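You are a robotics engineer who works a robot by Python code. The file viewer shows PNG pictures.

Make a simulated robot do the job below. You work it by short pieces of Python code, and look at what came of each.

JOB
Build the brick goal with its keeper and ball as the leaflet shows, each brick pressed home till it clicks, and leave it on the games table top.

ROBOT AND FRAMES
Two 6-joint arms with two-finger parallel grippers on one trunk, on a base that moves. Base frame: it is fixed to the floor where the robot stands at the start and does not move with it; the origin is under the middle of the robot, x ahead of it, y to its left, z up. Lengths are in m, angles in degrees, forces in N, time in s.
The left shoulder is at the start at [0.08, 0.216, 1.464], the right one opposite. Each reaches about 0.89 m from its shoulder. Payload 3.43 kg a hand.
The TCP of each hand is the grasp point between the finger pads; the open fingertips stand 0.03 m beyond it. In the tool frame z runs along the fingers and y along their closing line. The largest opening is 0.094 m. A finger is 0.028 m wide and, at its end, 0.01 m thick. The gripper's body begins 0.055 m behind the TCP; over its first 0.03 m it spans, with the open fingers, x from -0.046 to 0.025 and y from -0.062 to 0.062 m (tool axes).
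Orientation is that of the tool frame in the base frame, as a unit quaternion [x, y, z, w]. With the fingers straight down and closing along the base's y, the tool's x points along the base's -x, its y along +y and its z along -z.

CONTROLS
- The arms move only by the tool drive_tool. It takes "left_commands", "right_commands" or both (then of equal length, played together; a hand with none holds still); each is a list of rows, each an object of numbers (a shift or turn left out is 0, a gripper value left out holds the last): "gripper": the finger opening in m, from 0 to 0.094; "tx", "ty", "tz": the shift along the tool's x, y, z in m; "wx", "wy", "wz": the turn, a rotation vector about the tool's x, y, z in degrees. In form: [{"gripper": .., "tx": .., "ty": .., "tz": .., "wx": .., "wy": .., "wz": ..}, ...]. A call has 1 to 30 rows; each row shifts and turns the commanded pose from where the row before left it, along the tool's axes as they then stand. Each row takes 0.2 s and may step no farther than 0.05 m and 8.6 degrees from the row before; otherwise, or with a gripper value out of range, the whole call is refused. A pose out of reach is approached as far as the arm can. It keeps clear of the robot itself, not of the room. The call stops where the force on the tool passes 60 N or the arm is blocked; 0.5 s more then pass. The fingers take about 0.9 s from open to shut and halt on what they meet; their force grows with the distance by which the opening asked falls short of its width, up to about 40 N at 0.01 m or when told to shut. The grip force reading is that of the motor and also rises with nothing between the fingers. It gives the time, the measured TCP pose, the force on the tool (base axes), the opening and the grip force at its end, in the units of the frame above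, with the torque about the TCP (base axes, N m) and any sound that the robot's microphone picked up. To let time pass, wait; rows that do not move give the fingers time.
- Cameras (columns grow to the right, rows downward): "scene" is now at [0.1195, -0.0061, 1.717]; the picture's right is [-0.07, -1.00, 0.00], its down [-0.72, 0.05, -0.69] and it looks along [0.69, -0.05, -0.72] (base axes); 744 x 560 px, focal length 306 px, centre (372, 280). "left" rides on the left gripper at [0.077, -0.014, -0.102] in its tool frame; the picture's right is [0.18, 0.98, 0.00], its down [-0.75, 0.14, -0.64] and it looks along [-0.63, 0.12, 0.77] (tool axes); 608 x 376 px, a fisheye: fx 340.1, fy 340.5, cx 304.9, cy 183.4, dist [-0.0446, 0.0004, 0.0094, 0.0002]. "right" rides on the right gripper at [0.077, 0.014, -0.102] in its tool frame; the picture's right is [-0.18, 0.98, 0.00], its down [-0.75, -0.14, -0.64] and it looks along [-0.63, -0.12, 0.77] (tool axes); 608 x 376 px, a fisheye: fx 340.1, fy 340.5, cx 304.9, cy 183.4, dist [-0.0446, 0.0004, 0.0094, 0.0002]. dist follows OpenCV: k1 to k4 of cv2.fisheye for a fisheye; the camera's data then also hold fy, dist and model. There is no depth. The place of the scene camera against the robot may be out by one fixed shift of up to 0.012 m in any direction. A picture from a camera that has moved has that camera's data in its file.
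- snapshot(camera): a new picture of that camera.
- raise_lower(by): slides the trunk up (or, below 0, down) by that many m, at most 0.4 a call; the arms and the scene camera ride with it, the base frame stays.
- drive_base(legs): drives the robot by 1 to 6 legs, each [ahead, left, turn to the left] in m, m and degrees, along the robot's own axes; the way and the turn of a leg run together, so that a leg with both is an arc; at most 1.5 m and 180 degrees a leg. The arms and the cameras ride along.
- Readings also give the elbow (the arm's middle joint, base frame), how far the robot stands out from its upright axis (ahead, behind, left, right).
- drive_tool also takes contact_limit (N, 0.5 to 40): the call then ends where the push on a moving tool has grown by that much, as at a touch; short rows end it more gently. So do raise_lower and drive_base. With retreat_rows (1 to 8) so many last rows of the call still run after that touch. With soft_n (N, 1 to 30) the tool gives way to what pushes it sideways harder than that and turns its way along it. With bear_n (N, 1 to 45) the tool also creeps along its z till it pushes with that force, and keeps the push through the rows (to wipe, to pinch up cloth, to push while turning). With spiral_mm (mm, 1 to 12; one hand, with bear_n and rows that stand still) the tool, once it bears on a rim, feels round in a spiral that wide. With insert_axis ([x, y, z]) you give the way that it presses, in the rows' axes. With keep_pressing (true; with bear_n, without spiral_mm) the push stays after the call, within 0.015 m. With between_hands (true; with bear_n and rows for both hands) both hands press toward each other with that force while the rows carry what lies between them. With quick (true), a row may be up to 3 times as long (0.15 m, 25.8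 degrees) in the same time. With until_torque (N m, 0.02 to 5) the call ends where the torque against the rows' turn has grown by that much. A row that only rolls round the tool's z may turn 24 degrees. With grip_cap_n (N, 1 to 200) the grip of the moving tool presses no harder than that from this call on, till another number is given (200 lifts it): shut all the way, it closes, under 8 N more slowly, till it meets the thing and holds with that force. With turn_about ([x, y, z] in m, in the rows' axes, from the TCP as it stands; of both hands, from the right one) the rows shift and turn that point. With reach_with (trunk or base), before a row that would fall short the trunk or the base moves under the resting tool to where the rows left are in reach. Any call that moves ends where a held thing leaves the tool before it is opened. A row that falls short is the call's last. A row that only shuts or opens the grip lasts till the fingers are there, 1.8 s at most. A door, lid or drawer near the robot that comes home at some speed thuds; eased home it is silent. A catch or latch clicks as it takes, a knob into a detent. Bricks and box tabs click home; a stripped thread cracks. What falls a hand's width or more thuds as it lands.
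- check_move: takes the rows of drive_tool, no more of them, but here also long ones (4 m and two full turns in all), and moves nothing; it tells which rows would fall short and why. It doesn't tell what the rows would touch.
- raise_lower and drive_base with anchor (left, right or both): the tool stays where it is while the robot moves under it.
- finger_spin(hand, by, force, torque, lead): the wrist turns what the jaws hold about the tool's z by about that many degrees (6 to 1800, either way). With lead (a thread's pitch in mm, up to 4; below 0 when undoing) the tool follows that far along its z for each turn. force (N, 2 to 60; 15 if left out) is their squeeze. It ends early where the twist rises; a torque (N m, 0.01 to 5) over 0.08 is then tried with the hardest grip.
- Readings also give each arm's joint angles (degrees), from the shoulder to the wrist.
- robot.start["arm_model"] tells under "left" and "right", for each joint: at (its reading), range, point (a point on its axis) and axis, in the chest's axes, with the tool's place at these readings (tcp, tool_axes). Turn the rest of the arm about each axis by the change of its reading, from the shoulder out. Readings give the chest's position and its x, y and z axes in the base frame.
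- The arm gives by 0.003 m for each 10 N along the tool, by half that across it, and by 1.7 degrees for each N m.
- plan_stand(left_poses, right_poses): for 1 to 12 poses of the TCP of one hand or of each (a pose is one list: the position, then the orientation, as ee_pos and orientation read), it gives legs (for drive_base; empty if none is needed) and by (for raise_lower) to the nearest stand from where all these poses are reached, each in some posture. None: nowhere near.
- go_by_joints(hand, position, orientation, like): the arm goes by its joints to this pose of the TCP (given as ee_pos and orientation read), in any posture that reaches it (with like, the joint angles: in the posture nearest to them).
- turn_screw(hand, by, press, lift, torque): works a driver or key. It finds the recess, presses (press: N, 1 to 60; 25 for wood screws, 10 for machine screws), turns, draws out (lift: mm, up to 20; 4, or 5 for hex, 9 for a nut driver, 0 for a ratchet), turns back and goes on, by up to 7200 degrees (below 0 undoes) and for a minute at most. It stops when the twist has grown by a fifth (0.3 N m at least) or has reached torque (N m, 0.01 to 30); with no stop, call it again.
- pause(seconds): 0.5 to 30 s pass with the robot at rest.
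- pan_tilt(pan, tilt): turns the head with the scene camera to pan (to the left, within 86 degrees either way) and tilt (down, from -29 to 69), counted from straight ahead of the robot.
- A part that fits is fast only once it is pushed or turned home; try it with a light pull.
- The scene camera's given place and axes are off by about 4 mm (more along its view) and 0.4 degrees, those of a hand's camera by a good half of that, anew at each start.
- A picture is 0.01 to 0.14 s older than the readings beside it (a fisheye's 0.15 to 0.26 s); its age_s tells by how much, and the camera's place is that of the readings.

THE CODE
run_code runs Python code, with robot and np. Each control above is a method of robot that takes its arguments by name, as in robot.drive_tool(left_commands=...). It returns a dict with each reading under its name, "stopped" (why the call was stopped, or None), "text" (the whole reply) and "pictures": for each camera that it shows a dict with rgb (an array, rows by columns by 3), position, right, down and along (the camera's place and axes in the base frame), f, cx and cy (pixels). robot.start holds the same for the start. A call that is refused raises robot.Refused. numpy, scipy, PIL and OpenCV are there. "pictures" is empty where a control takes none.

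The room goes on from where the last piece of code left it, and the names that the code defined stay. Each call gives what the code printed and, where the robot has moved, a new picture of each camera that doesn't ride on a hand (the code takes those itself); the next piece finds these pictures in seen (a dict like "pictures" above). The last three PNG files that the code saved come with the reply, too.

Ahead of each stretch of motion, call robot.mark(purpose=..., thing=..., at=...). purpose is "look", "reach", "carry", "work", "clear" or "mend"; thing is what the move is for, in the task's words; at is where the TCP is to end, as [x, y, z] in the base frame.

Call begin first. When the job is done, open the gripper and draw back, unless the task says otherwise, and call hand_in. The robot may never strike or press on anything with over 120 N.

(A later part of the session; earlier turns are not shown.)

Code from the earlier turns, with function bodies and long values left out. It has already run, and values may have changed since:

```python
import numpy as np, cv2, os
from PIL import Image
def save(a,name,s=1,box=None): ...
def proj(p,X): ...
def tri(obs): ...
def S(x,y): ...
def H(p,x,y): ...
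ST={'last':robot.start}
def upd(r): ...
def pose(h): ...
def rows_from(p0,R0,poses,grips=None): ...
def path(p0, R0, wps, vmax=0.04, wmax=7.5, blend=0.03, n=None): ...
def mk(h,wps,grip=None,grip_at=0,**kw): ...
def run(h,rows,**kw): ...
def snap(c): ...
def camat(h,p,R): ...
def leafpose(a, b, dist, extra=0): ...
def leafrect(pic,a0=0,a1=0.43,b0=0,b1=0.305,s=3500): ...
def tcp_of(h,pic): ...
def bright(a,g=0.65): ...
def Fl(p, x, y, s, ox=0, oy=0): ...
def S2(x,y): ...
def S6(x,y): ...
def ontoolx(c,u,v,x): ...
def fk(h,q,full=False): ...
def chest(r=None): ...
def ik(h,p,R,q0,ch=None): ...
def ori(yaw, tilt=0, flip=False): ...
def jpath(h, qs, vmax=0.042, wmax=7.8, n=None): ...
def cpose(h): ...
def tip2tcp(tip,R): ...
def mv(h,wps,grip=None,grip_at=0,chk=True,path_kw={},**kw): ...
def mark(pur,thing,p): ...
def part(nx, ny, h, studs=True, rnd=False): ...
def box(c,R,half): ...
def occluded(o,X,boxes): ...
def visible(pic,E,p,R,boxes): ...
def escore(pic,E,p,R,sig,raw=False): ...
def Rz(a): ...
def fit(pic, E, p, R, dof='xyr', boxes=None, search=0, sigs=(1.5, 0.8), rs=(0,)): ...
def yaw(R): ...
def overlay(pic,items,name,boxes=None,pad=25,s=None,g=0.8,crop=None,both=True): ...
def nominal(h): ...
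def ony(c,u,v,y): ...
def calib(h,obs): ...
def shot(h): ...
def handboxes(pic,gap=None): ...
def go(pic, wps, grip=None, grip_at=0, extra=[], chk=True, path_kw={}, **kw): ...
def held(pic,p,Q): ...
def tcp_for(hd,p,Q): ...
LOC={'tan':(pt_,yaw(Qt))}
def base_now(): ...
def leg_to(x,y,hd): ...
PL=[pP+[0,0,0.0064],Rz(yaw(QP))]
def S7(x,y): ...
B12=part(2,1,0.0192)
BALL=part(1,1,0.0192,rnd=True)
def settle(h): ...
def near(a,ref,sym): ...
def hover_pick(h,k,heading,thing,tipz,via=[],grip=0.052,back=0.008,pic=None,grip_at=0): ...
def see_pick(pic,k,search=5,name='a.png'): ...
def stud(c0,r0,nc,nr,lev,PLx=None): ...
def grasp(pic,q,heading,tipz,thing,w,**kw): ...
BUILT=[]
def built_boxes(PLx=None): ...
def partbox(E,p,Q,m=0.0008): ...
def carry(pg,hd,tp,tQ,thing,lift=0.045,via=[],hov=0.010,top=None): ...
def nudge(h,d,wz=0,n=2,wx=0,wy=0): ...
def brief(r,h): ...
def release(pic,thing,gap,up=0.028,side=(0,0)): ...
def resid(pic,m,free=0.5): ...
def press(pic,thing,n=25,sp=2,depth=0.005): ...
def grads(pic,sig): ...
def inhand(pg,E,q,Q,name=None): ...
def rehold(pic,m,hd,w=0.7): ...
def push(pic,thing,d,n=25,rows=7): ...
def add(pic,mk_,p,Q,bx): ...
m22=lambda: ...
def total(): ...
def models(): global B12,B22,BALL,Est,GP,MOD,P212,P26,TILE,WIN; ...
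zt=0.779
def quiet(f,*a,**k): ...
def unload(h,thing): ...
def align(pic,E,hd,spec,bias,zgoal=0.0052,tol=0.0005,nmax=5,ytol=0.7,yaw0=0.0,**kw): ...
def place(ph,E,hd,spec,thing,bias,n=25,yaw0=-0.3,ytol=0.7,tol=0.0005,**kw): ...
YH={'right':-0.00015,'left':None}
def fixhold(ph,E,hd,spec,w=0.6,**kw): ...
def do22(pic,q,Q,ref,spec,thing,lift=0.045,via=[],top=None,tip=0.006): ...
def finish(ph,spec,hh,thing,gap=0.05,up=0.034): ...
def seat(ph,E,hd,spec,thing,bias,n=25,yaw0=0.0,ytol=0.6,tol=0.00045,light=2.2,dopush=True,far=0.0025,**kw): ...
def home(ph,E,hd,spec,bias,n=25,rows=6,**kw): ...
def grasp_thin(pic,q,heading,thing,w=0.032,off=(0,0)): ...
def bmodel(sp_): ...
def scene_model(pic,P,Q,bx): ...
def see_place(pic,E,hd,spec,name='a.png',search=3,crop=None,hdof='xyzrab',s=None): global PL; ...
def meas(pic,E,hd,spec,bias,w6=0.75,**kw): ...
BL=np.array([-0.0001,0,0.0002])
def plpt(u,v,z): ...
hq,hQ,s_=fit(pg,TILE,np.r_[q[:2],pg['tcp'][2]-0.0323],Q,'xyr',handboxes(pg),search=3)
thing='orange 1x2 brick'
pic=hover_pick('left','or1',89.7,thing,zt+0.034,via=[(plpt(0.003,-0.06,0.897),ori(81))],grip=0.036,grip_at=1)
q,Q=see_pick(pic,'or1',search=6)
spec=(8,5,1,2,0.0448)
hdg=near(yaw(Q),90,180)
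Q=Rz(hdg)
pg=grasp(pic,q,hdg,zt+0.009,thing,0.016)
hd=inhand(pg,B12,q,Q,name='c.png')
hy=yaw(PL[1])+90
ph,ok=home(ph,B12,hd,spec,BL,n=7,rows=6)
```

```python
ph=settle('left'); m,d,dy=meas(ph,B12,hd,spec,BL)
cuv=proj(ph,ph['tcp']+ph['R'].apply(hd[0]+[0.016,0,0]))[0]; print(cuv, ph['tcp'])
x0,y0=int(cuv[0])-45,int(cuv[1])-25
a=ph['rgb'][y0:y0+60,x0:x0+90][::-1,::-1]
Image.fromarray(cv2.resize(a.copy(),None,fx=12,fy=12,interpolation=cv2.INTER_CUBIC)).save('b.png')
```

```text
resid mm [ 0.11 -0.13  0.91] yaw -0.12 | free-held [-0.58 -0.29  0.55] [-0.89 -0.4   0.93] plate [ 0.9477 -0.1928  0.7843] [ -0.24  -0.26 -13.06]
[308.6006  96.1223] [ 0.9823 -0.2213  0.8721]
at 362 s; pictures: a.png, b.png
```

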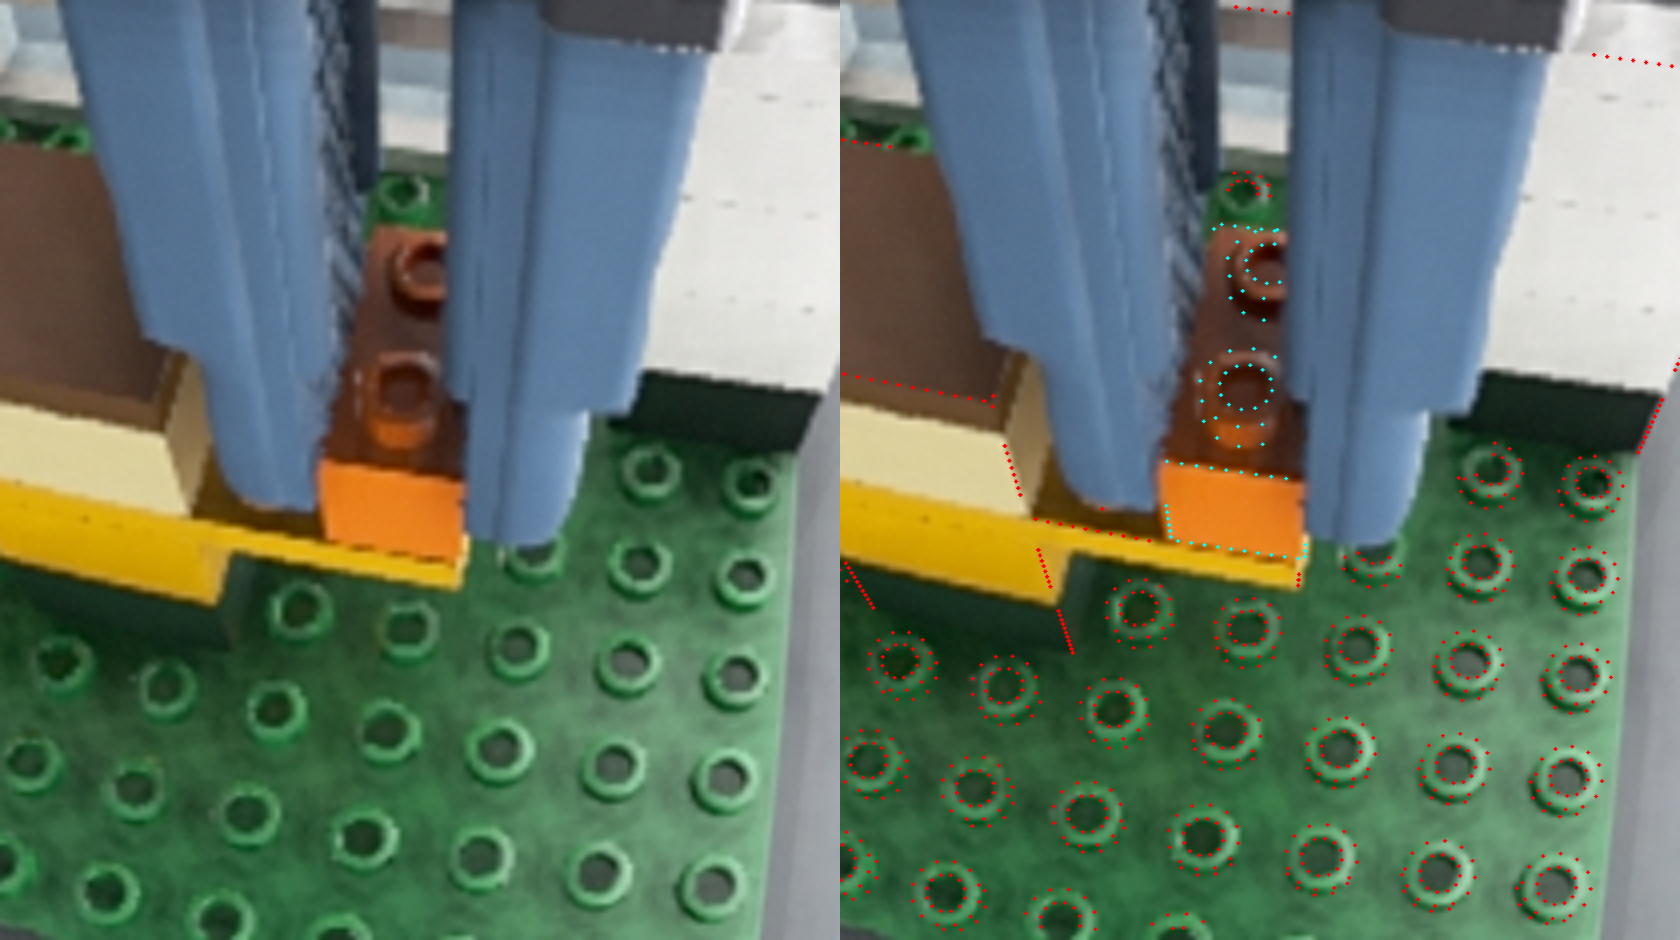

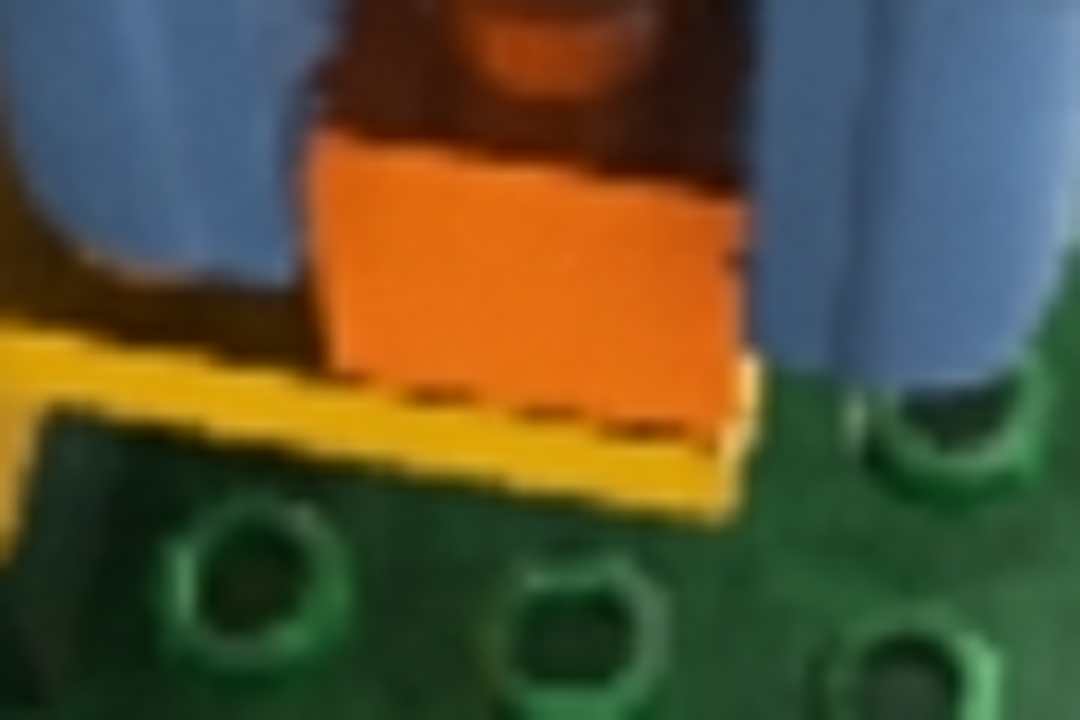

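```python
ph,ok=home(ph,B12,hd,spec,BL,n=7,rows=4)
def seam(ph,hd,name='b.png',dx=0.016):
    cuv=proj(ph,ph['tcp']+ph['R'].apply(hd[0]+[dx,0,0]))[0]
    x0,y0=int(cuv[0])-45,int(cuv[1])-25
    a=ph['rgb'][y0:y0+60,x0:x0+90][::-1,::-1]
    Image.fromarray(cv2.resize(a.copy(),None,fx=12,fy=12,interpolation=cv2.INTER_CUBIC)).save(name)
seam(ph,hd)
```

```text
t 363.1 left pos [ 0.9817 -0.2239  0.8712] eul [ 0.2  0.  77. ] F [-0.2, 0.5, 6.6] T [0.02, 0.07, 0.0] gap 0.0144 q [18.9, 25.9, 0.0, 69.6, -0.1, -95.7, 43.0] 
  mean F [-0.63, -0.19, 6.0]
  resid mm [ 0.09 -0.08  0.03] yaw -0.12 | free-held [ 0.07 -0.07  0.01] [0.03 0.2  0.85] plate [ 0.9477 -0.1929  0.7852] [ -0.29  -0.21 -13.05]
NO CLICK
at 363 s; pictures: scene, a.png, b.png
```

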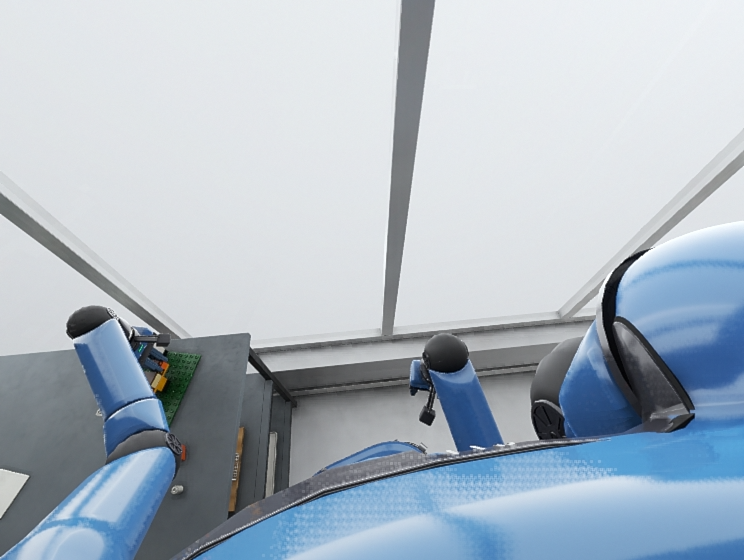

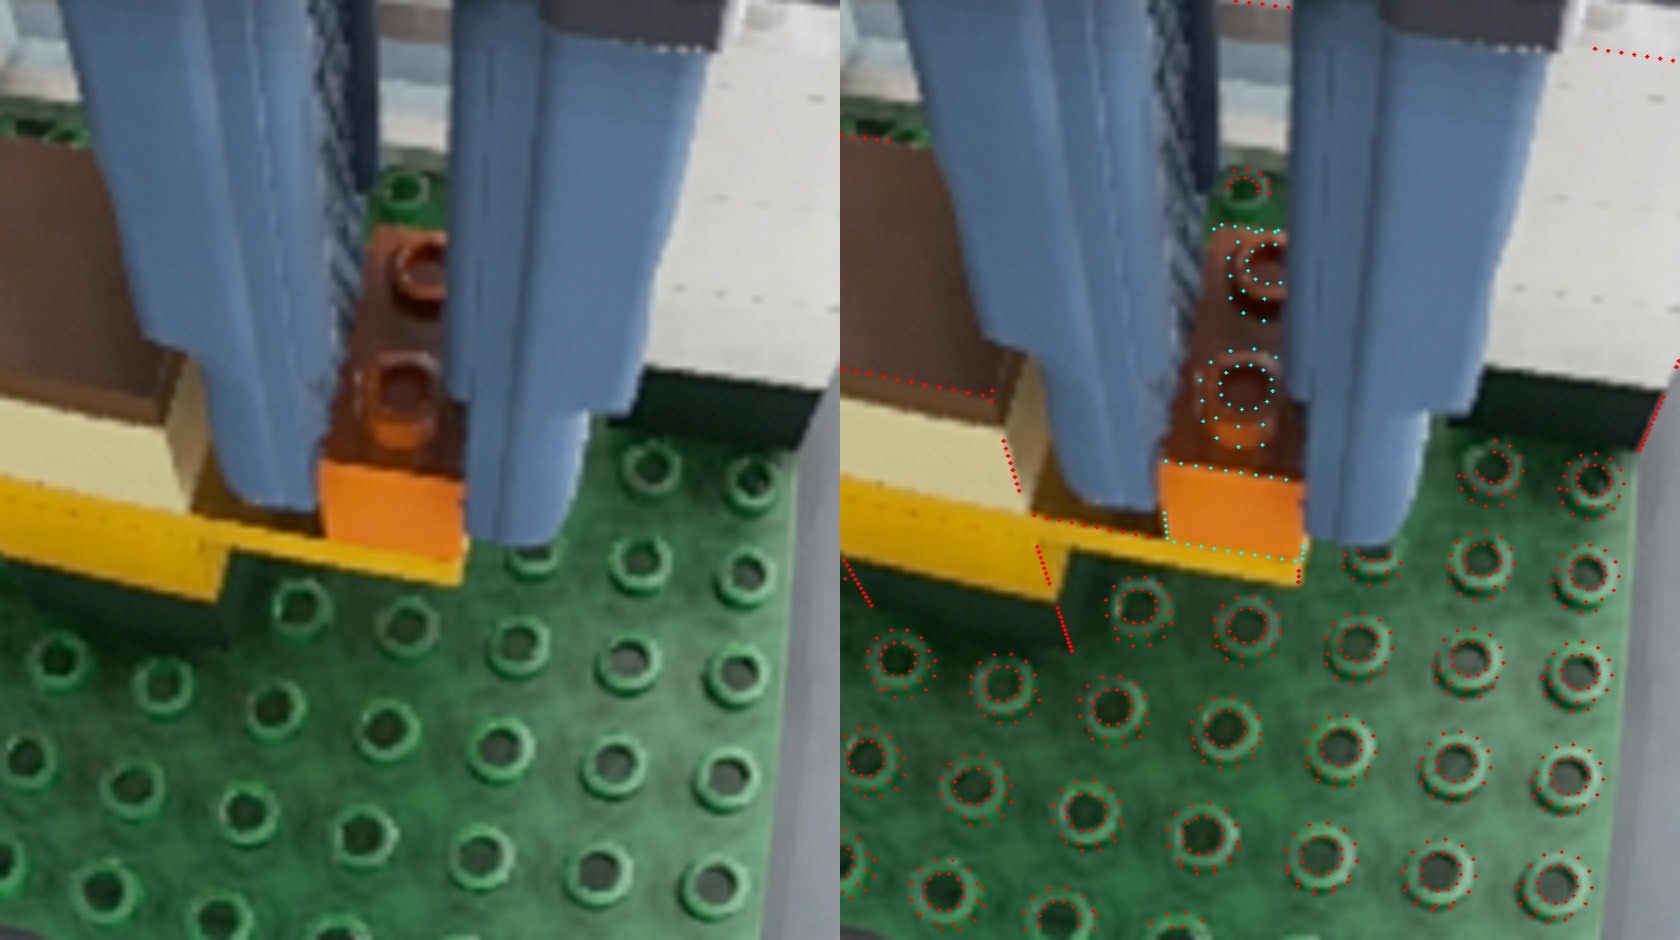

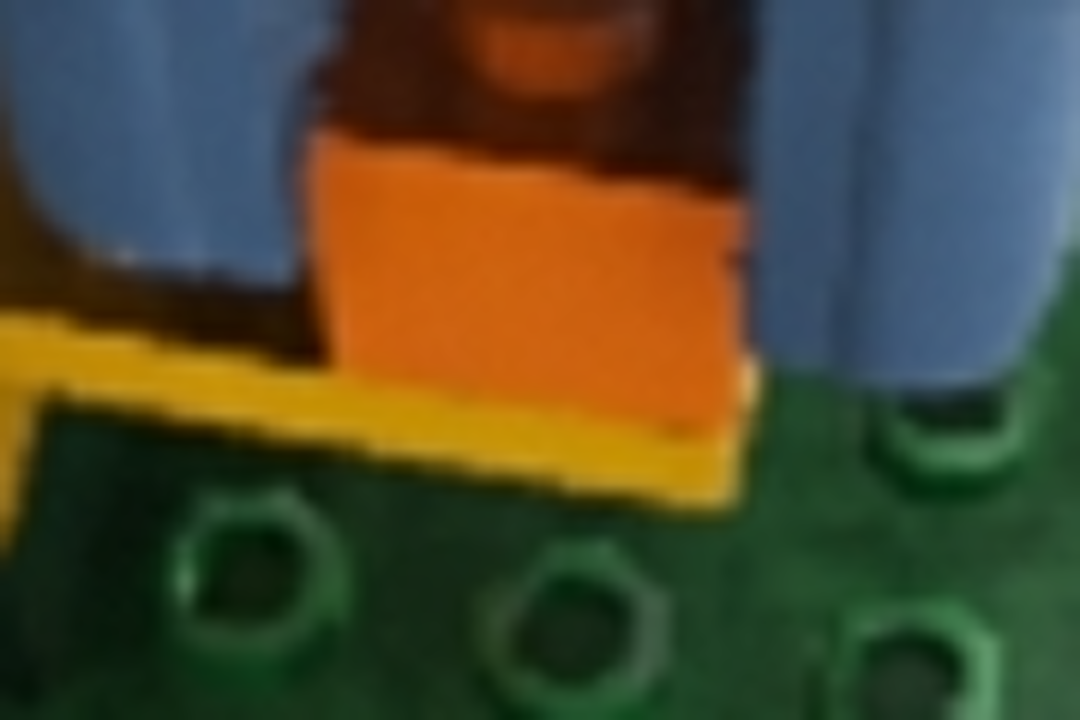

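```python
BUILT.append(tuple(spec)+(0.0192,))
mark('clear',thing,pose('left')[0]+[0,0,0.028]); quiet(run,'left',[{}]*2,bear_n=1.5)
release(ph,thing,0.0205,up=0.027)
pic=hover_pick('left','or2',13.4,thing,zt+0.036,via=[(plpt(0.015,-0.058,0.897),ori(68))],grip=0.036,grip_at=1)
q,Q=see_pick(pic,'or2',search=6)
save(bright(pic['rgb'],0.8)[::-1,::-1].copy(),'b.png',2)
```

```text
t 365.4 left pos [ 0.9798 -0.2227  0.8979] eul [ 0.3 -0.1 77.1] F [-0.1, 0.1, -0.3] T [-0.04, -0.01, -0.02] gap 0.0201 q [18.9, 25.6, 0.0, 75.0, -0.2, -100.8, 43.0] 
t 367.7 left pos [ 0.765  -0.2987  0.8434] eul [-0.1 -0.5 13.3] F [-0.8, 0.2, 0.2] T [0.01, -0.01, -0.02] gap 0.036 q [30.7, -10.0, 0.0, 110.1, 0.3, -99.8, -32.4] 
or2 at [ 0.7721 -0.2941  0.779 ] 11.34 1.92 | free z [ 0.7727 -0.2939  0.7779] 1.93
at 368 s; pictures: scene, a.png, b.png
```

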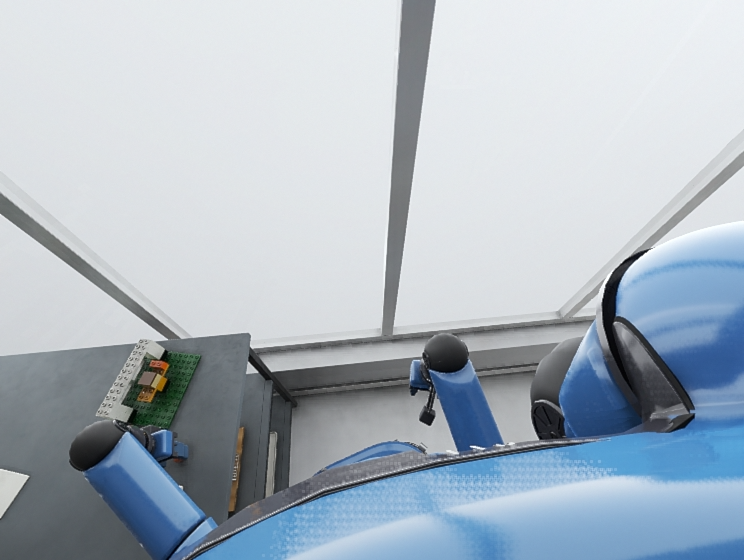

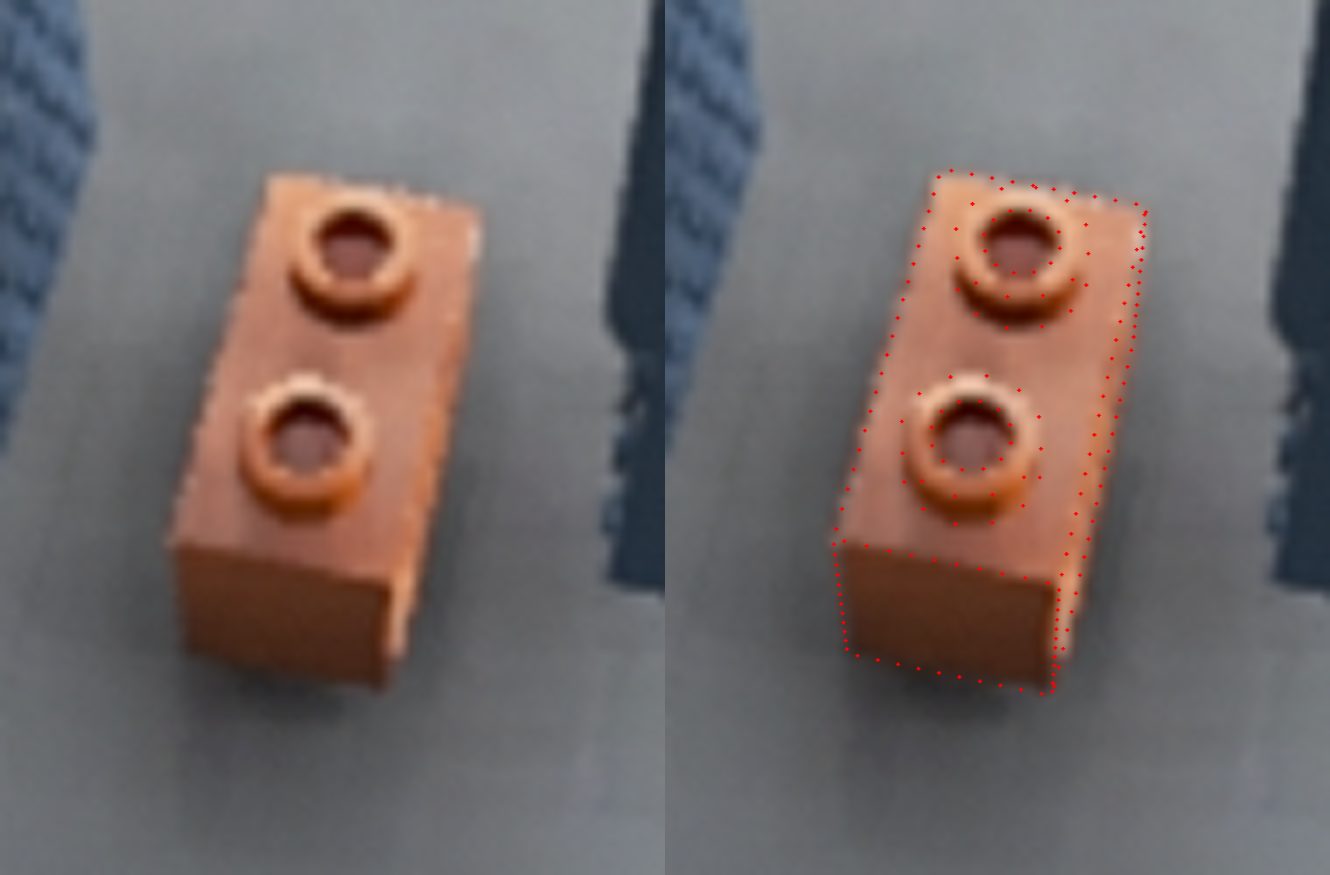

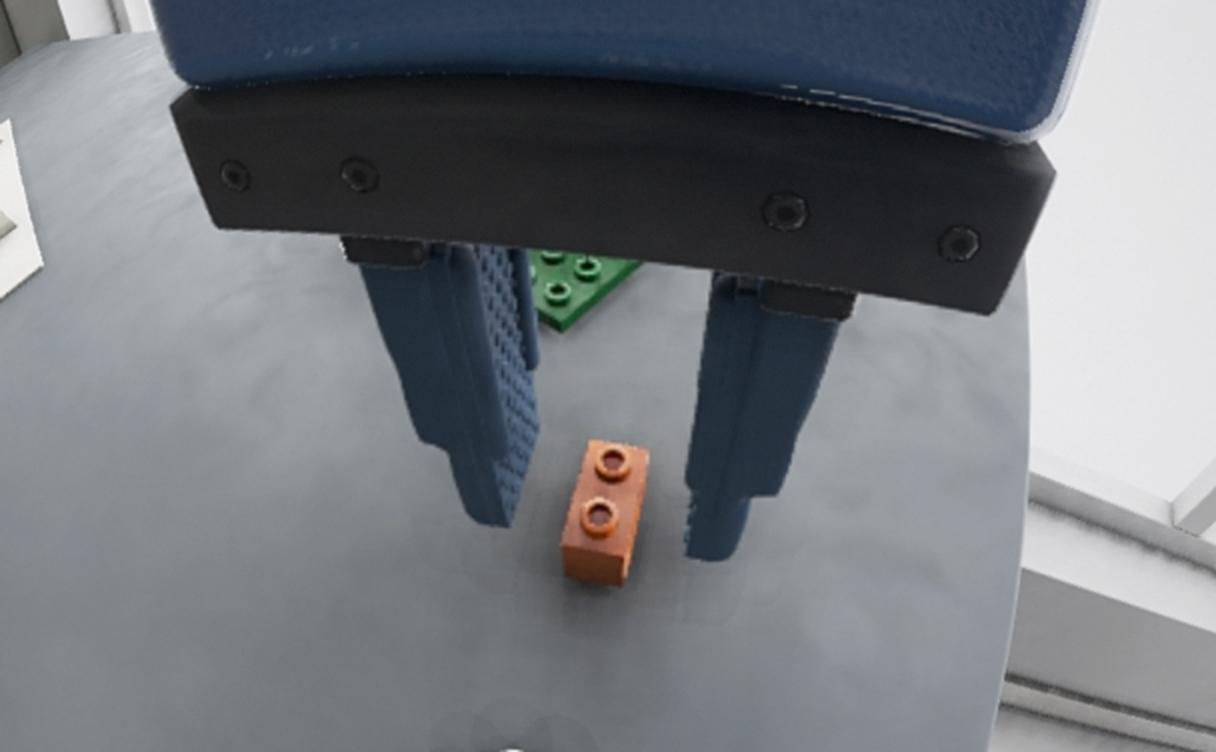

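```python
spec=(3,5,1,2,0.0448)
PL[0][2]=0.785
hdg=near(yaw(Q),12,180); Q=Rz(hdg)
pg=grasp(pic,q,hdg,zt+0.009,thing,0.016); hd=inhand(pg,B12,q,Q); print(hd[0]*1e3)
hy=yaw(PL[1])+90
hd[0][1]=YH['left']
ph=carry(pg,hd,stud(*spec)+PL[1].apply([-0.001,0,0]),PL[1]*Rz(90),thing,lift=0.03,hov=0.0105,via=[(plpt(-0.052,-0.058,0.892),ori(hy-3))],top=0.895)
hd=fixhold(ph,B12,hd,spec,search=4,w=0.4,hdof='xyzr')
ph,ok=seat(ph,B12,hd,spec,thing,BL,dopush=False)
```

```text
t 369.3 left pos [ 0.7714 -0.2925  0.819 ] eul [-0.2  0.1 11.5] F [0.6, 0.1, -1.0] T [0.03, -0.01, 0.01] gap 0.0144 q [30.2, -8.5, 0.0, 104.4, 0.0, -96.0, -33.8] 
  mean F [0.6, -0.01, -0.1]
in hand [-2.3106  0.4797 40.5324] [ 0.037  -0.048   0.2668] 1.3 bottom z 0.778
[-2.3106  0.4797 40.5324]
t 372.1 left pos [ 0.9034 -0.2011  0.8797] eul [-0.3  0.4 76.7] F [0.7, 0.0, 0.4] T [0.01, 0.01, -0.01] gap 0.0143 q [26.8, 17.3, 0.0, 84.3, 0.4, -101.8, 34.9] 
plate [ 0.9483 -0.1898  0.781 ] -12.6 1.777 n 2527 | 6dof [ -0.3123  -0.622  -12.9098] 1.811 dt [-0.1218  0.3487 -0.5676]
held (tool,mm) [-2.3106  0.27   40.5324] -> free [-1.7394  0.1802 39.8758] rot vs tool [0.    0.    0.703] 1.733
target-held (tool,mm) [-3.2162 -0.3084 12.9683] free [-3.7874 -0.2186 13.6249] rel rot [  0.1004  -0.4433 -90.3044]
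  resid mm [-3.26 -0.35 12.89] yaw 0.4 | free-held [ 0.3  -0.06 -0.34] [ 0.07 -0.01  0.75] plate [ 0.9486 -0.1901  0.7808] [ -0.31  -0.63 -12.91]
  resid mm [4.15 0.38 4.85] yaw -0.21 | free-held [ 0.27 -0.1  -0.38] [-0.16 -0.1   0.29] plate [ 0.9466 -0.1921  0.7853] [ -0.14  -0.27 -13.06]
  resid mm [1.85 0.23 4.84] yaw -0.22 | free-held [ 0.68 -0.17 -0.81] [-0.17  0.19  0.48] plate [ 0.9461 -0.1962  0.785 ] [ -0.24  -0.22 -13.09]
  resid mm [-0.18 -0.02  3.86] yaw -0.11 | free-held [ 0.11 -0.1  -0.02] [-0.24 -0.15  0.32] plate [ 0.9466 -0.1935  0.7851] [ -0.11  -0.26 -12.98]
not pushed; seated: True
at 375 s; pictures: scene, a.png
```

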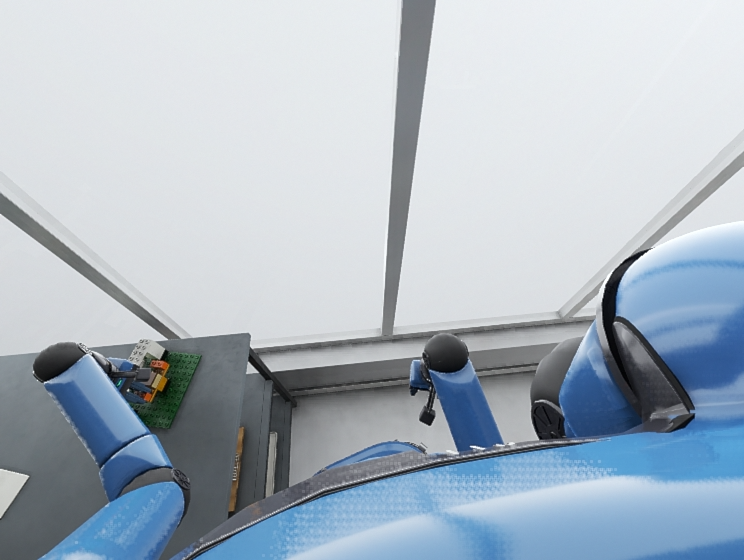

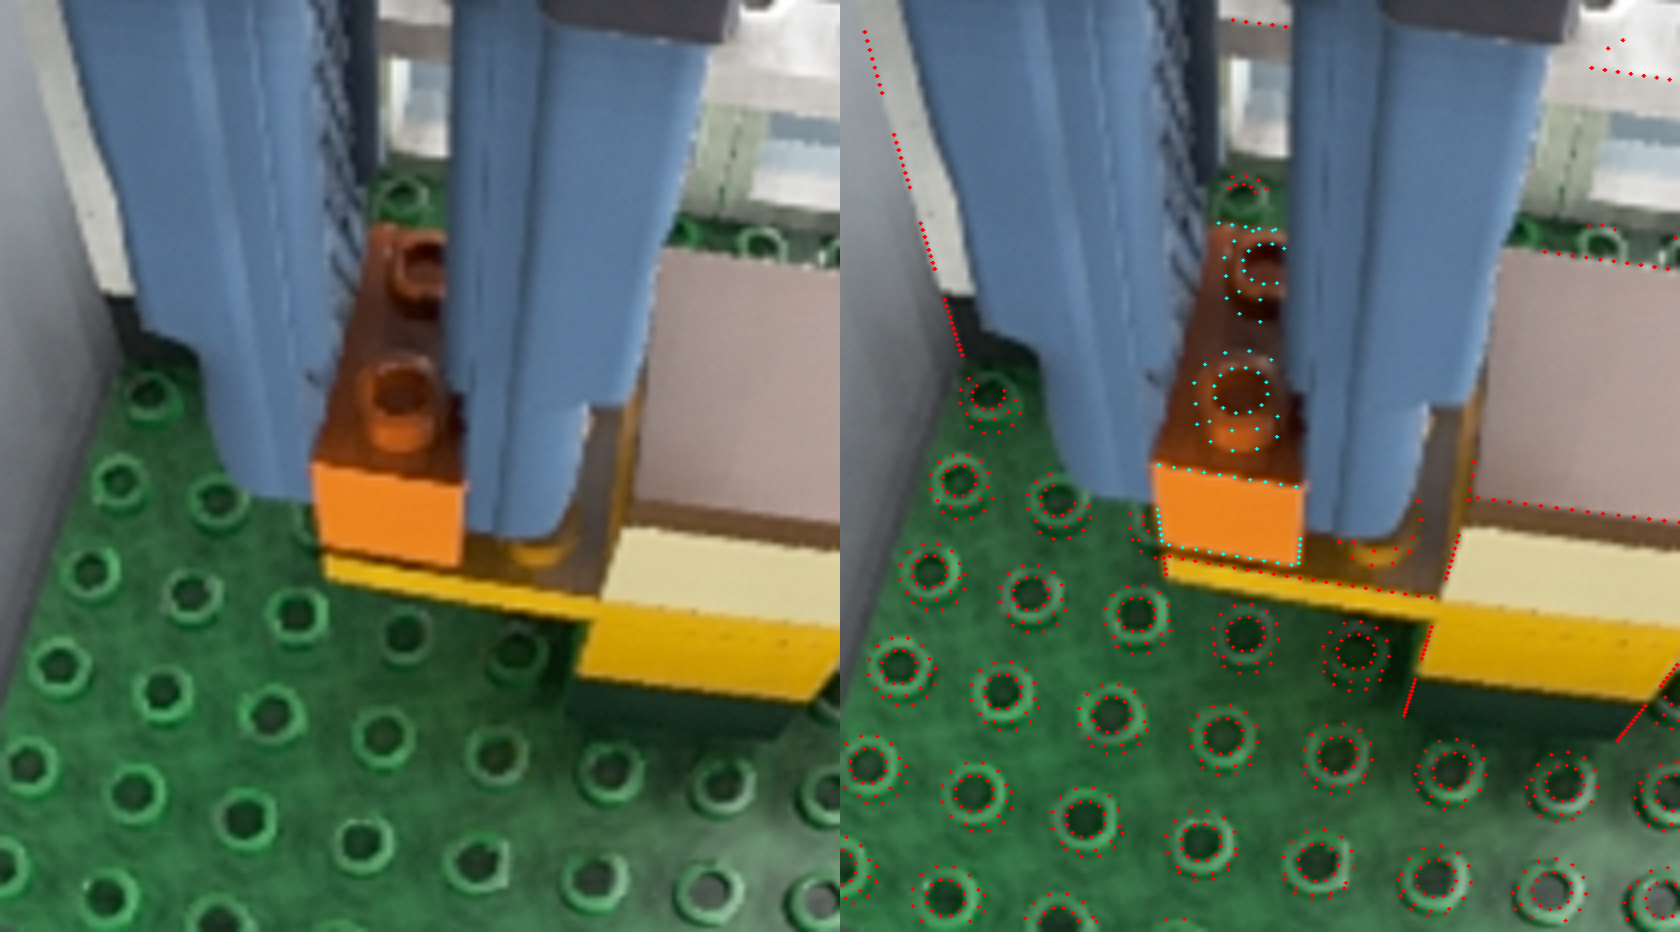

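```python
ph,ok=home(ph,B12,hd,spec,BL,n=7,rows=9); seam(ph,hd)
```

```text
t 376.5 left pos [ 0.9044 -0.2045  0.8693] eul [ 0.2  0.1 77.1] F [-0.9, 1.0, 7.5] T [0.07, 0.02, 0.0] gap 0.0143 q [26.3, 17.0, 0.0, 82.9, -0.1, -100.1, 35.8] 
  + heard click
  mean F [-0.74, 0.49, 4.82]
  resid mm [-0.26 -0.05  0.53] yaw -0.08 | free-held [ 0.52 -0.34 -0.64] [-0.63  0.07  0.26] plate [ 0.9469 -0.1959  0.7859] [ -0.23  -0.29 -12.94]
CLICK
at 377 s; pictures: scene, a.png, b.png
```

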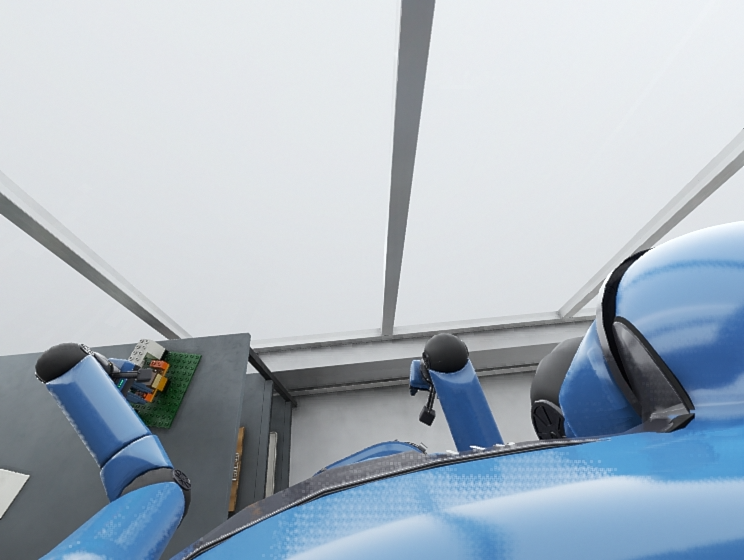

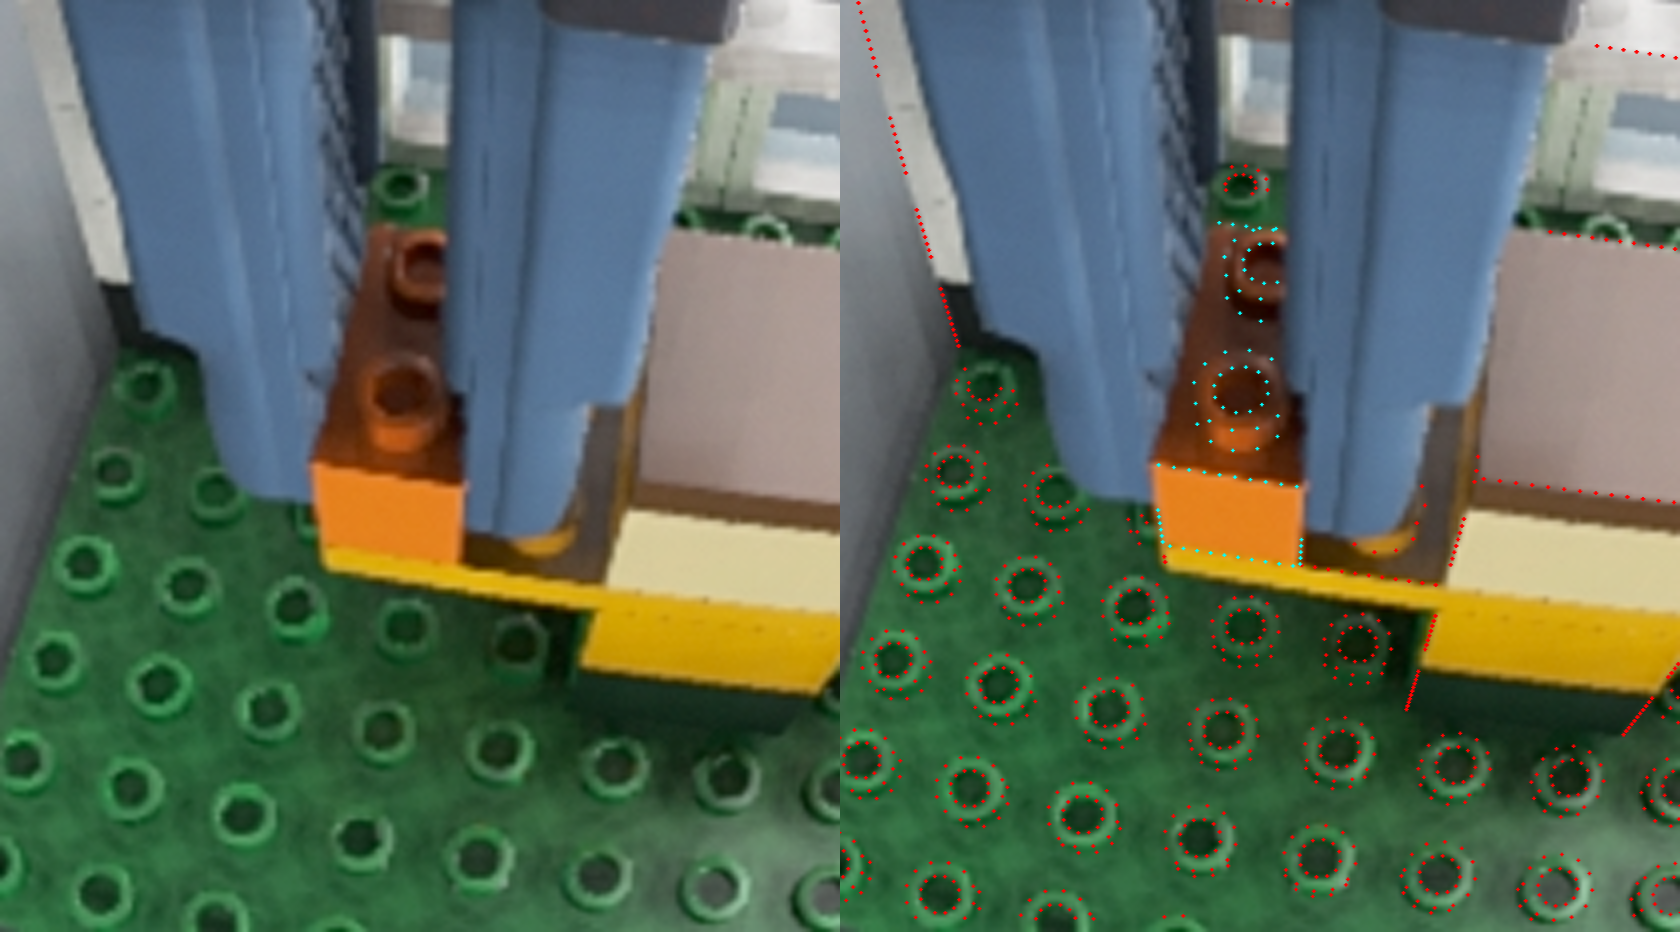

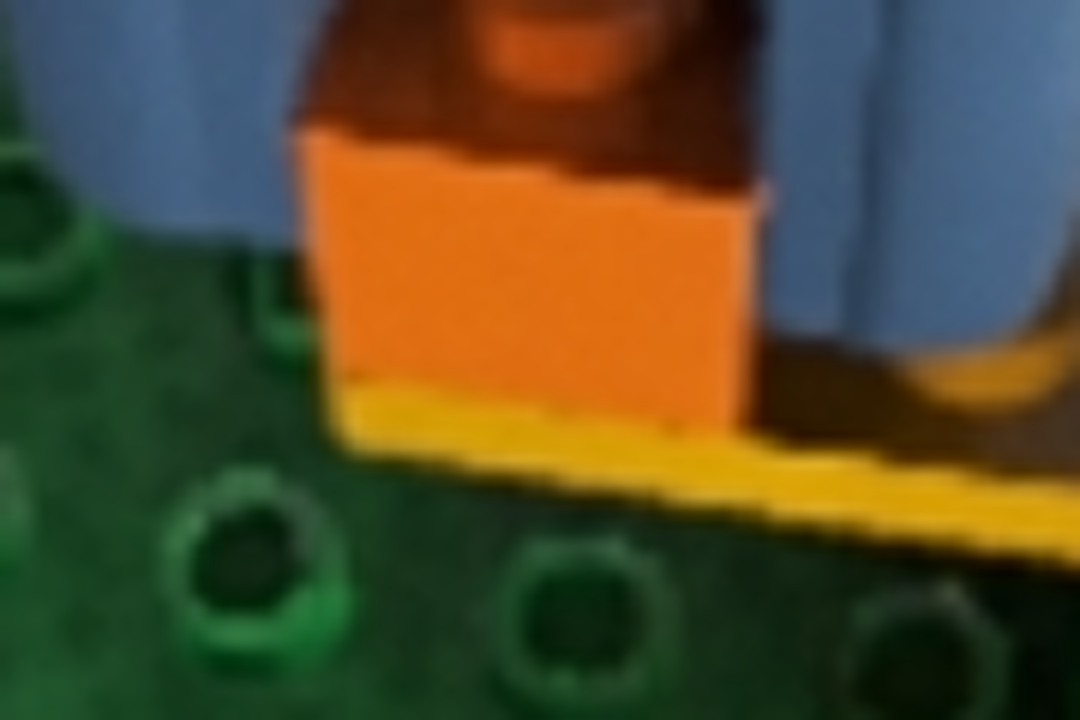

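```python
BUILT.append(tuple(spec)+(0.0192,))
mark('clear',thing,pose('left')[0]+[0,0,0.028]); quiet(run,'left',[{}]*2,bear_n=1.5)
release(ph,thing,0.0205,up=0.027)
thing='white round brick (ball)'
print(LOC['ball'])
R=ori(77); qb=LOC['ball'][0]; P=tip2tcp(np.r_[qb[:2],zt+0.037]-Rz(77).apply([0.006,0,0]),R); mark('reach',thing,P)
go(shot('left'),[(plpt(-0.075,-0.04,0.895),R),(P,R)],grip=0.038,grip_at=1,extra=[{}])
pic=settle('left')
q,Q,s_=fit(pic,BALL,np.r_[qb[:2],zt],Rz(77),'xy',handboxes(pic),search=10); print(q,s_)
print(fit(pic,BALL,q,Q,'xyz',handboxes(pic)))
overlay(pic,[(BALL,q,Q)],'a.png',handboxes(pic))
save(bright(pic['rgb'],0.8)[::-1,::-1].copy(),'b.png',2)
```

```text
t 378.4 left pos [ 0.9025 -0.2032  0.8969] eul [ 0.2  0.1 77.2] F [-0.4, 0.7, -0.2] T [0.01, 0.0, 0.01] gap 0.0204 q [26.4, 17.3, 0.0, 87.3, -0.1, -104.8, 35.7] 
(array([ 0.7025, -0.3046,  0.778 ]), -0.3870671757104276)
left hand would fall short: row 7 (row 7: the arm would meet the robot's body; short by 0.017 m and 0.0 degrees; no clear posture reaches the last pose from here; it does with the base 0.0 m ahead and 0.1 to the left; it does with the tool turned by [-15.0, 3.0, 0.0] degrees about the base axes; with reach_with the robot looks for a place from which the rows are in reach)
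Traceback (most recent call last):
  File "code102", line 7, in <module>
    go(shot('left'),[(plpt(-0.075,-0.04,0.895),R),(P,R)],grip=0.038,grip_at=1,extra=[{}])
    ~~^^^^^^^^^^^^^^^^^^^^^^^^^^^^^^^^^^^^^^^^^^^^^^^^^^^^^^^^^^^^^^^^^^^^^^^^^^^^^^^^^^^
  File "code22", line 29, in go
    if 'every row' not in t: print(t); raise RuntimeError('not in reach')
                                       ^^^^^^^^^^^^^^^^^^^^^^^^^^^^^^^^^^
RuntimeError: not in reach
at 378 s; pictures: scene
```

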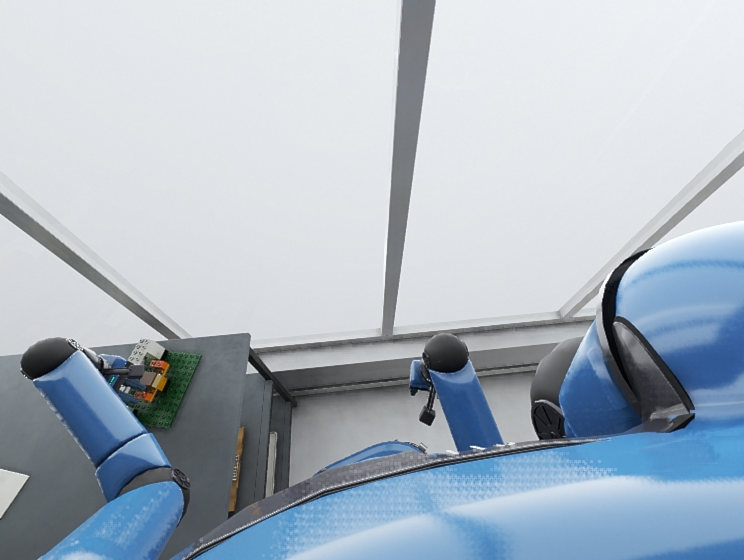

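```python
p0=shot('left')
for hdg in (77,60,45,20,0,-13,100,120):
    R=ori(hdg); P=tip2tcp(np.r_[qb[:2],zt+0.037]-Rz(hdg).apply([0.006,0,0]),R); G=tip2tcp(np.r_[qb[:2],zt+0.009],R)
    ps=path(p0['tcp'],p0['R'],[(plpt(-0.075,-0.04,0.895),ori(77+(hdg-77)*0.15)),(P,R),(G,R)])
    rows=rows_from(p0['tcp'],p0['R'],ps,[None]*len(ps))
    print(hdg,len(rows),robot.check_move(left_commands=rows)['text'][:330])
print(ST['last']['text'][:1500])
```

```text
77 8 left hand would fall short: row 7 (row 7: the arm would meet the robot's body; short by 0.018 m and 0.0 degrees; the last pose is in reach with the trunk moved by 0.1 m; with reach_with the robot looks for a place from which the rows are in reach)
60 8 left hand would fall short: row 7 (row 7: the arm would meet the robot's body; short by 0.02 m and 1.0 degrees; the last pose is in reach with the trunk moved by 0.1 m; with reach_with the robot looks for a place from which the rows are in reach)
45 8 left hand would fall short: row 7 (row 7: the arm would meet the robot's body; short by 0.019 m and 2.0 degrees; the last pose is in reach with the trunk moved by 0.1 m; with reach_with the robot looks for a place from which the rows are in reach)
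20 10 left hand would fall short: row 9 (row 9: the arm would meet the robot's body; short by 0.024 m and 5.0 degrees; the last pose is in reach with the trunk moved by 0.1 m; with reach_with the robot looks for a place from which the rows are in reach)
0 12 left hand would fall short: row 11 (row 11: the arm would meet the robot's body; short by 0.02 m and 6.0 degrees; the last pose is in reach with the trunk moved by 0.1 m; with reach_with the robot looks for a place from which the rows are in reach)
-13 14 left hand would fall short: row 12, 13 (row 12: the arm would meet the robot's body; short by 0.005 m and 2.0 degrees; the last pose is in reach with the trunk moved by 0.1 m; with reach_with the robot looks for a place from which the rows are in reach)
100 8 left hand would fall short: row 7, 8 (row 7: the arm would meet the robot's body; short by 0.017 m and 2.0 degrees; the last pose is in reach with the trunk moved by 0.1 m; with reach_with the robot looks for a place from which the rows are in reach)
120 8 left hand would fall short: row 7, 8 (row 7: the arm would meet the robot's body; short by 0.016 m and 3.0 degrees; the last pose is in reach with the trunk moved by 0.1 m; with reach_with the robot looks for a place from which the rows are in reach)
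time: 378.4
left_ee_pos: [0.9025, -0.2032, 0.8969]
left_orientation: [-0.624, 0.782, 0.001, -0.002]
left_contact_force: [-0.4, 0.7, -0.2]
left_torque: [0.01, 0.0, 0.01]
left_finger_gap: 0.0204
left_gripper_force: 0.0
left_joint angles: [26.4, 17.3, 0.0, 87.3, -0.1, -104.8, 35.7]
left_elbow: [0.6691, -0.4133, 1.0591]
right_ee_pos: [0.8254, -0.8919, 0.9017]
right_orientation: [0.121, 0.993, 0.001, -0.003]
right_contact_force: [-0.2, -0.3, 0.1]
right_torque: [-0.01, 0.01, -0.01]
right_finger_gap: 0.0502
right_gripper_force: 0.0
right_joint angles: [3.9, -31.4, 0.0, 136.0, 0.2, -104.8, 25.1]
right_elbow: [0.5161, -0.9566, 1.0632]
left joints allow a turn about the tool's z of: [200.0, -130.0]
trunk travel left (down, up): [-0.724, 0.116]
robot x, y, heading: [0.5373, -0.7361, 15.2]
stands out: [0.545, 0.38, 0.471, 0.376]
chest position: [0.5391, -0.7363, 1.3922]
chest axes: [[0.9656, 0.2599, 0.0], [-0.2599, 0.9656, 0.0], [0.0, 0.0, 1.0]]
head pan, tilt: [-22.0, 55.1]
at 378 s; pictures: scene
```

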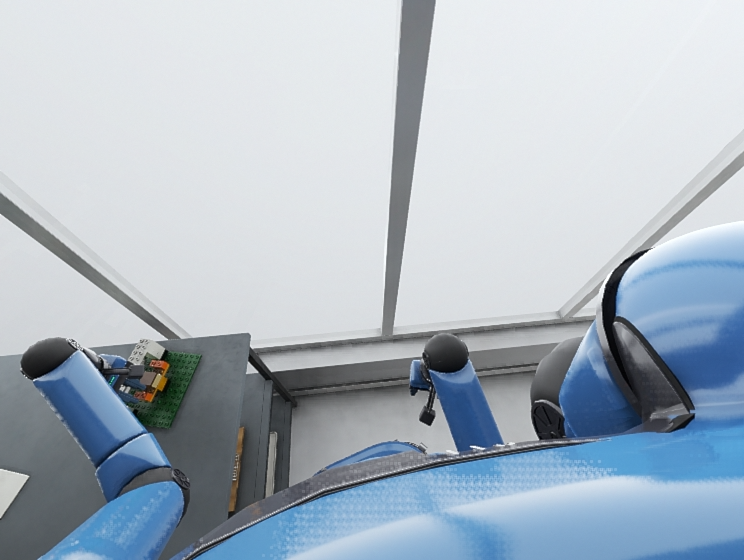

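```python
R=ori(77); P=tip2tcp(np.r_[qb[:2],zt+0.034]-Rz(77).apply([0.004,0,0]),R); G=tip2tcp(np.r_[qb[:2],zt+0.009],R)
T=stud(8,9,1,1,0)+[0,0,0.040]
for dz in (0.05,0.07,0.085,0.1):
    D=np.array([0,0,-dz])
    ps=path(p0['tcp'],p0['R'],[(P+D+[0.03,0.015,0.03],R),(P+D,R),(G+D,R),(G+D+[0,0,0.03],R),(T+D+[0,0,0.025],R),(T+D-[0,0,0.008],R)])
    rows=rows_from(p0['tcp'],p0['R'],ps,[None]*len(ps))
    print(dz,len(rows),robot.check_move(left_commands=rows)['text'][:260])
```

```text
0.05 17 left hand would fall short: row 7, 8 (row 7: the arm would meet the robot's body; short by 0.009 m and 0.0 degrees; another posture of the arm reaches the last pose; with reach_with the robot looks for a place from which the rows are in reach)
0.07 17 left hand would fall short: row 7, 8 (row 7: the arm would meet the robot's body; short by 0.003 m and 0.0 degrees; another posture of the arm reaches the last pose; with reach_with the robot looks for a place from which the rows are in reach)
0.085 17 left hand would fall short: row 8 (row 8: the arm would meet the robot's body; short by 0.017 m and 0.0 degrees; another posture of the arm reaches the last pose; with reach_with the robot looks for a place from which the rows are in reach)
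0.1 17 left hand would fall short: row 8 (row 8: the arm would meet the robot's body; short by 0.006 m and 0.0 degrees; another posture of the arm reaches the last pose; with reach_with the robot looks for a place from which the rows are in reach)
at 378 s; pictures: scene
```

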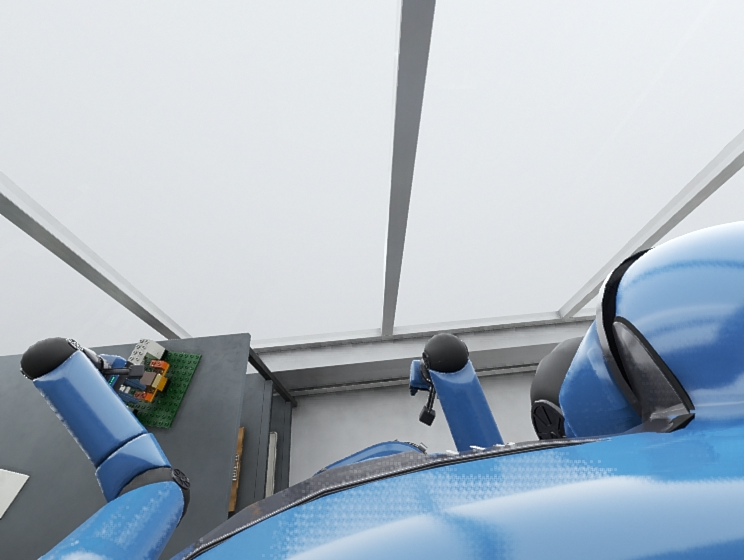

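```python
fw=np.array([0.9656,0.2599,0])
for b in (0.04,0.06,0.08):
    D=fw*b
    ps=path(p0['tcp'],p0['R'],[(P+D+[0.03,0.015,0.02],R),(P+D,R),(G+D,R),(G+D+[0,0,0.03],R),(T+D+[0,0,0.025],R),(T+D-[0,0,0.008],R)],vmax=0.03,blend=0.005)
    rows=rows_from(p0['tcp'],p0['R'],ps,[None]*len(ps))
    print(b,len(rows),robot.check_move(left_commands=rows)['text'][:260])
```

```text
0.04 20 every row is in reach
0.06 19 every row is in reach
0.08 19 every row is in reach
at 378 s; pictures: scene
```

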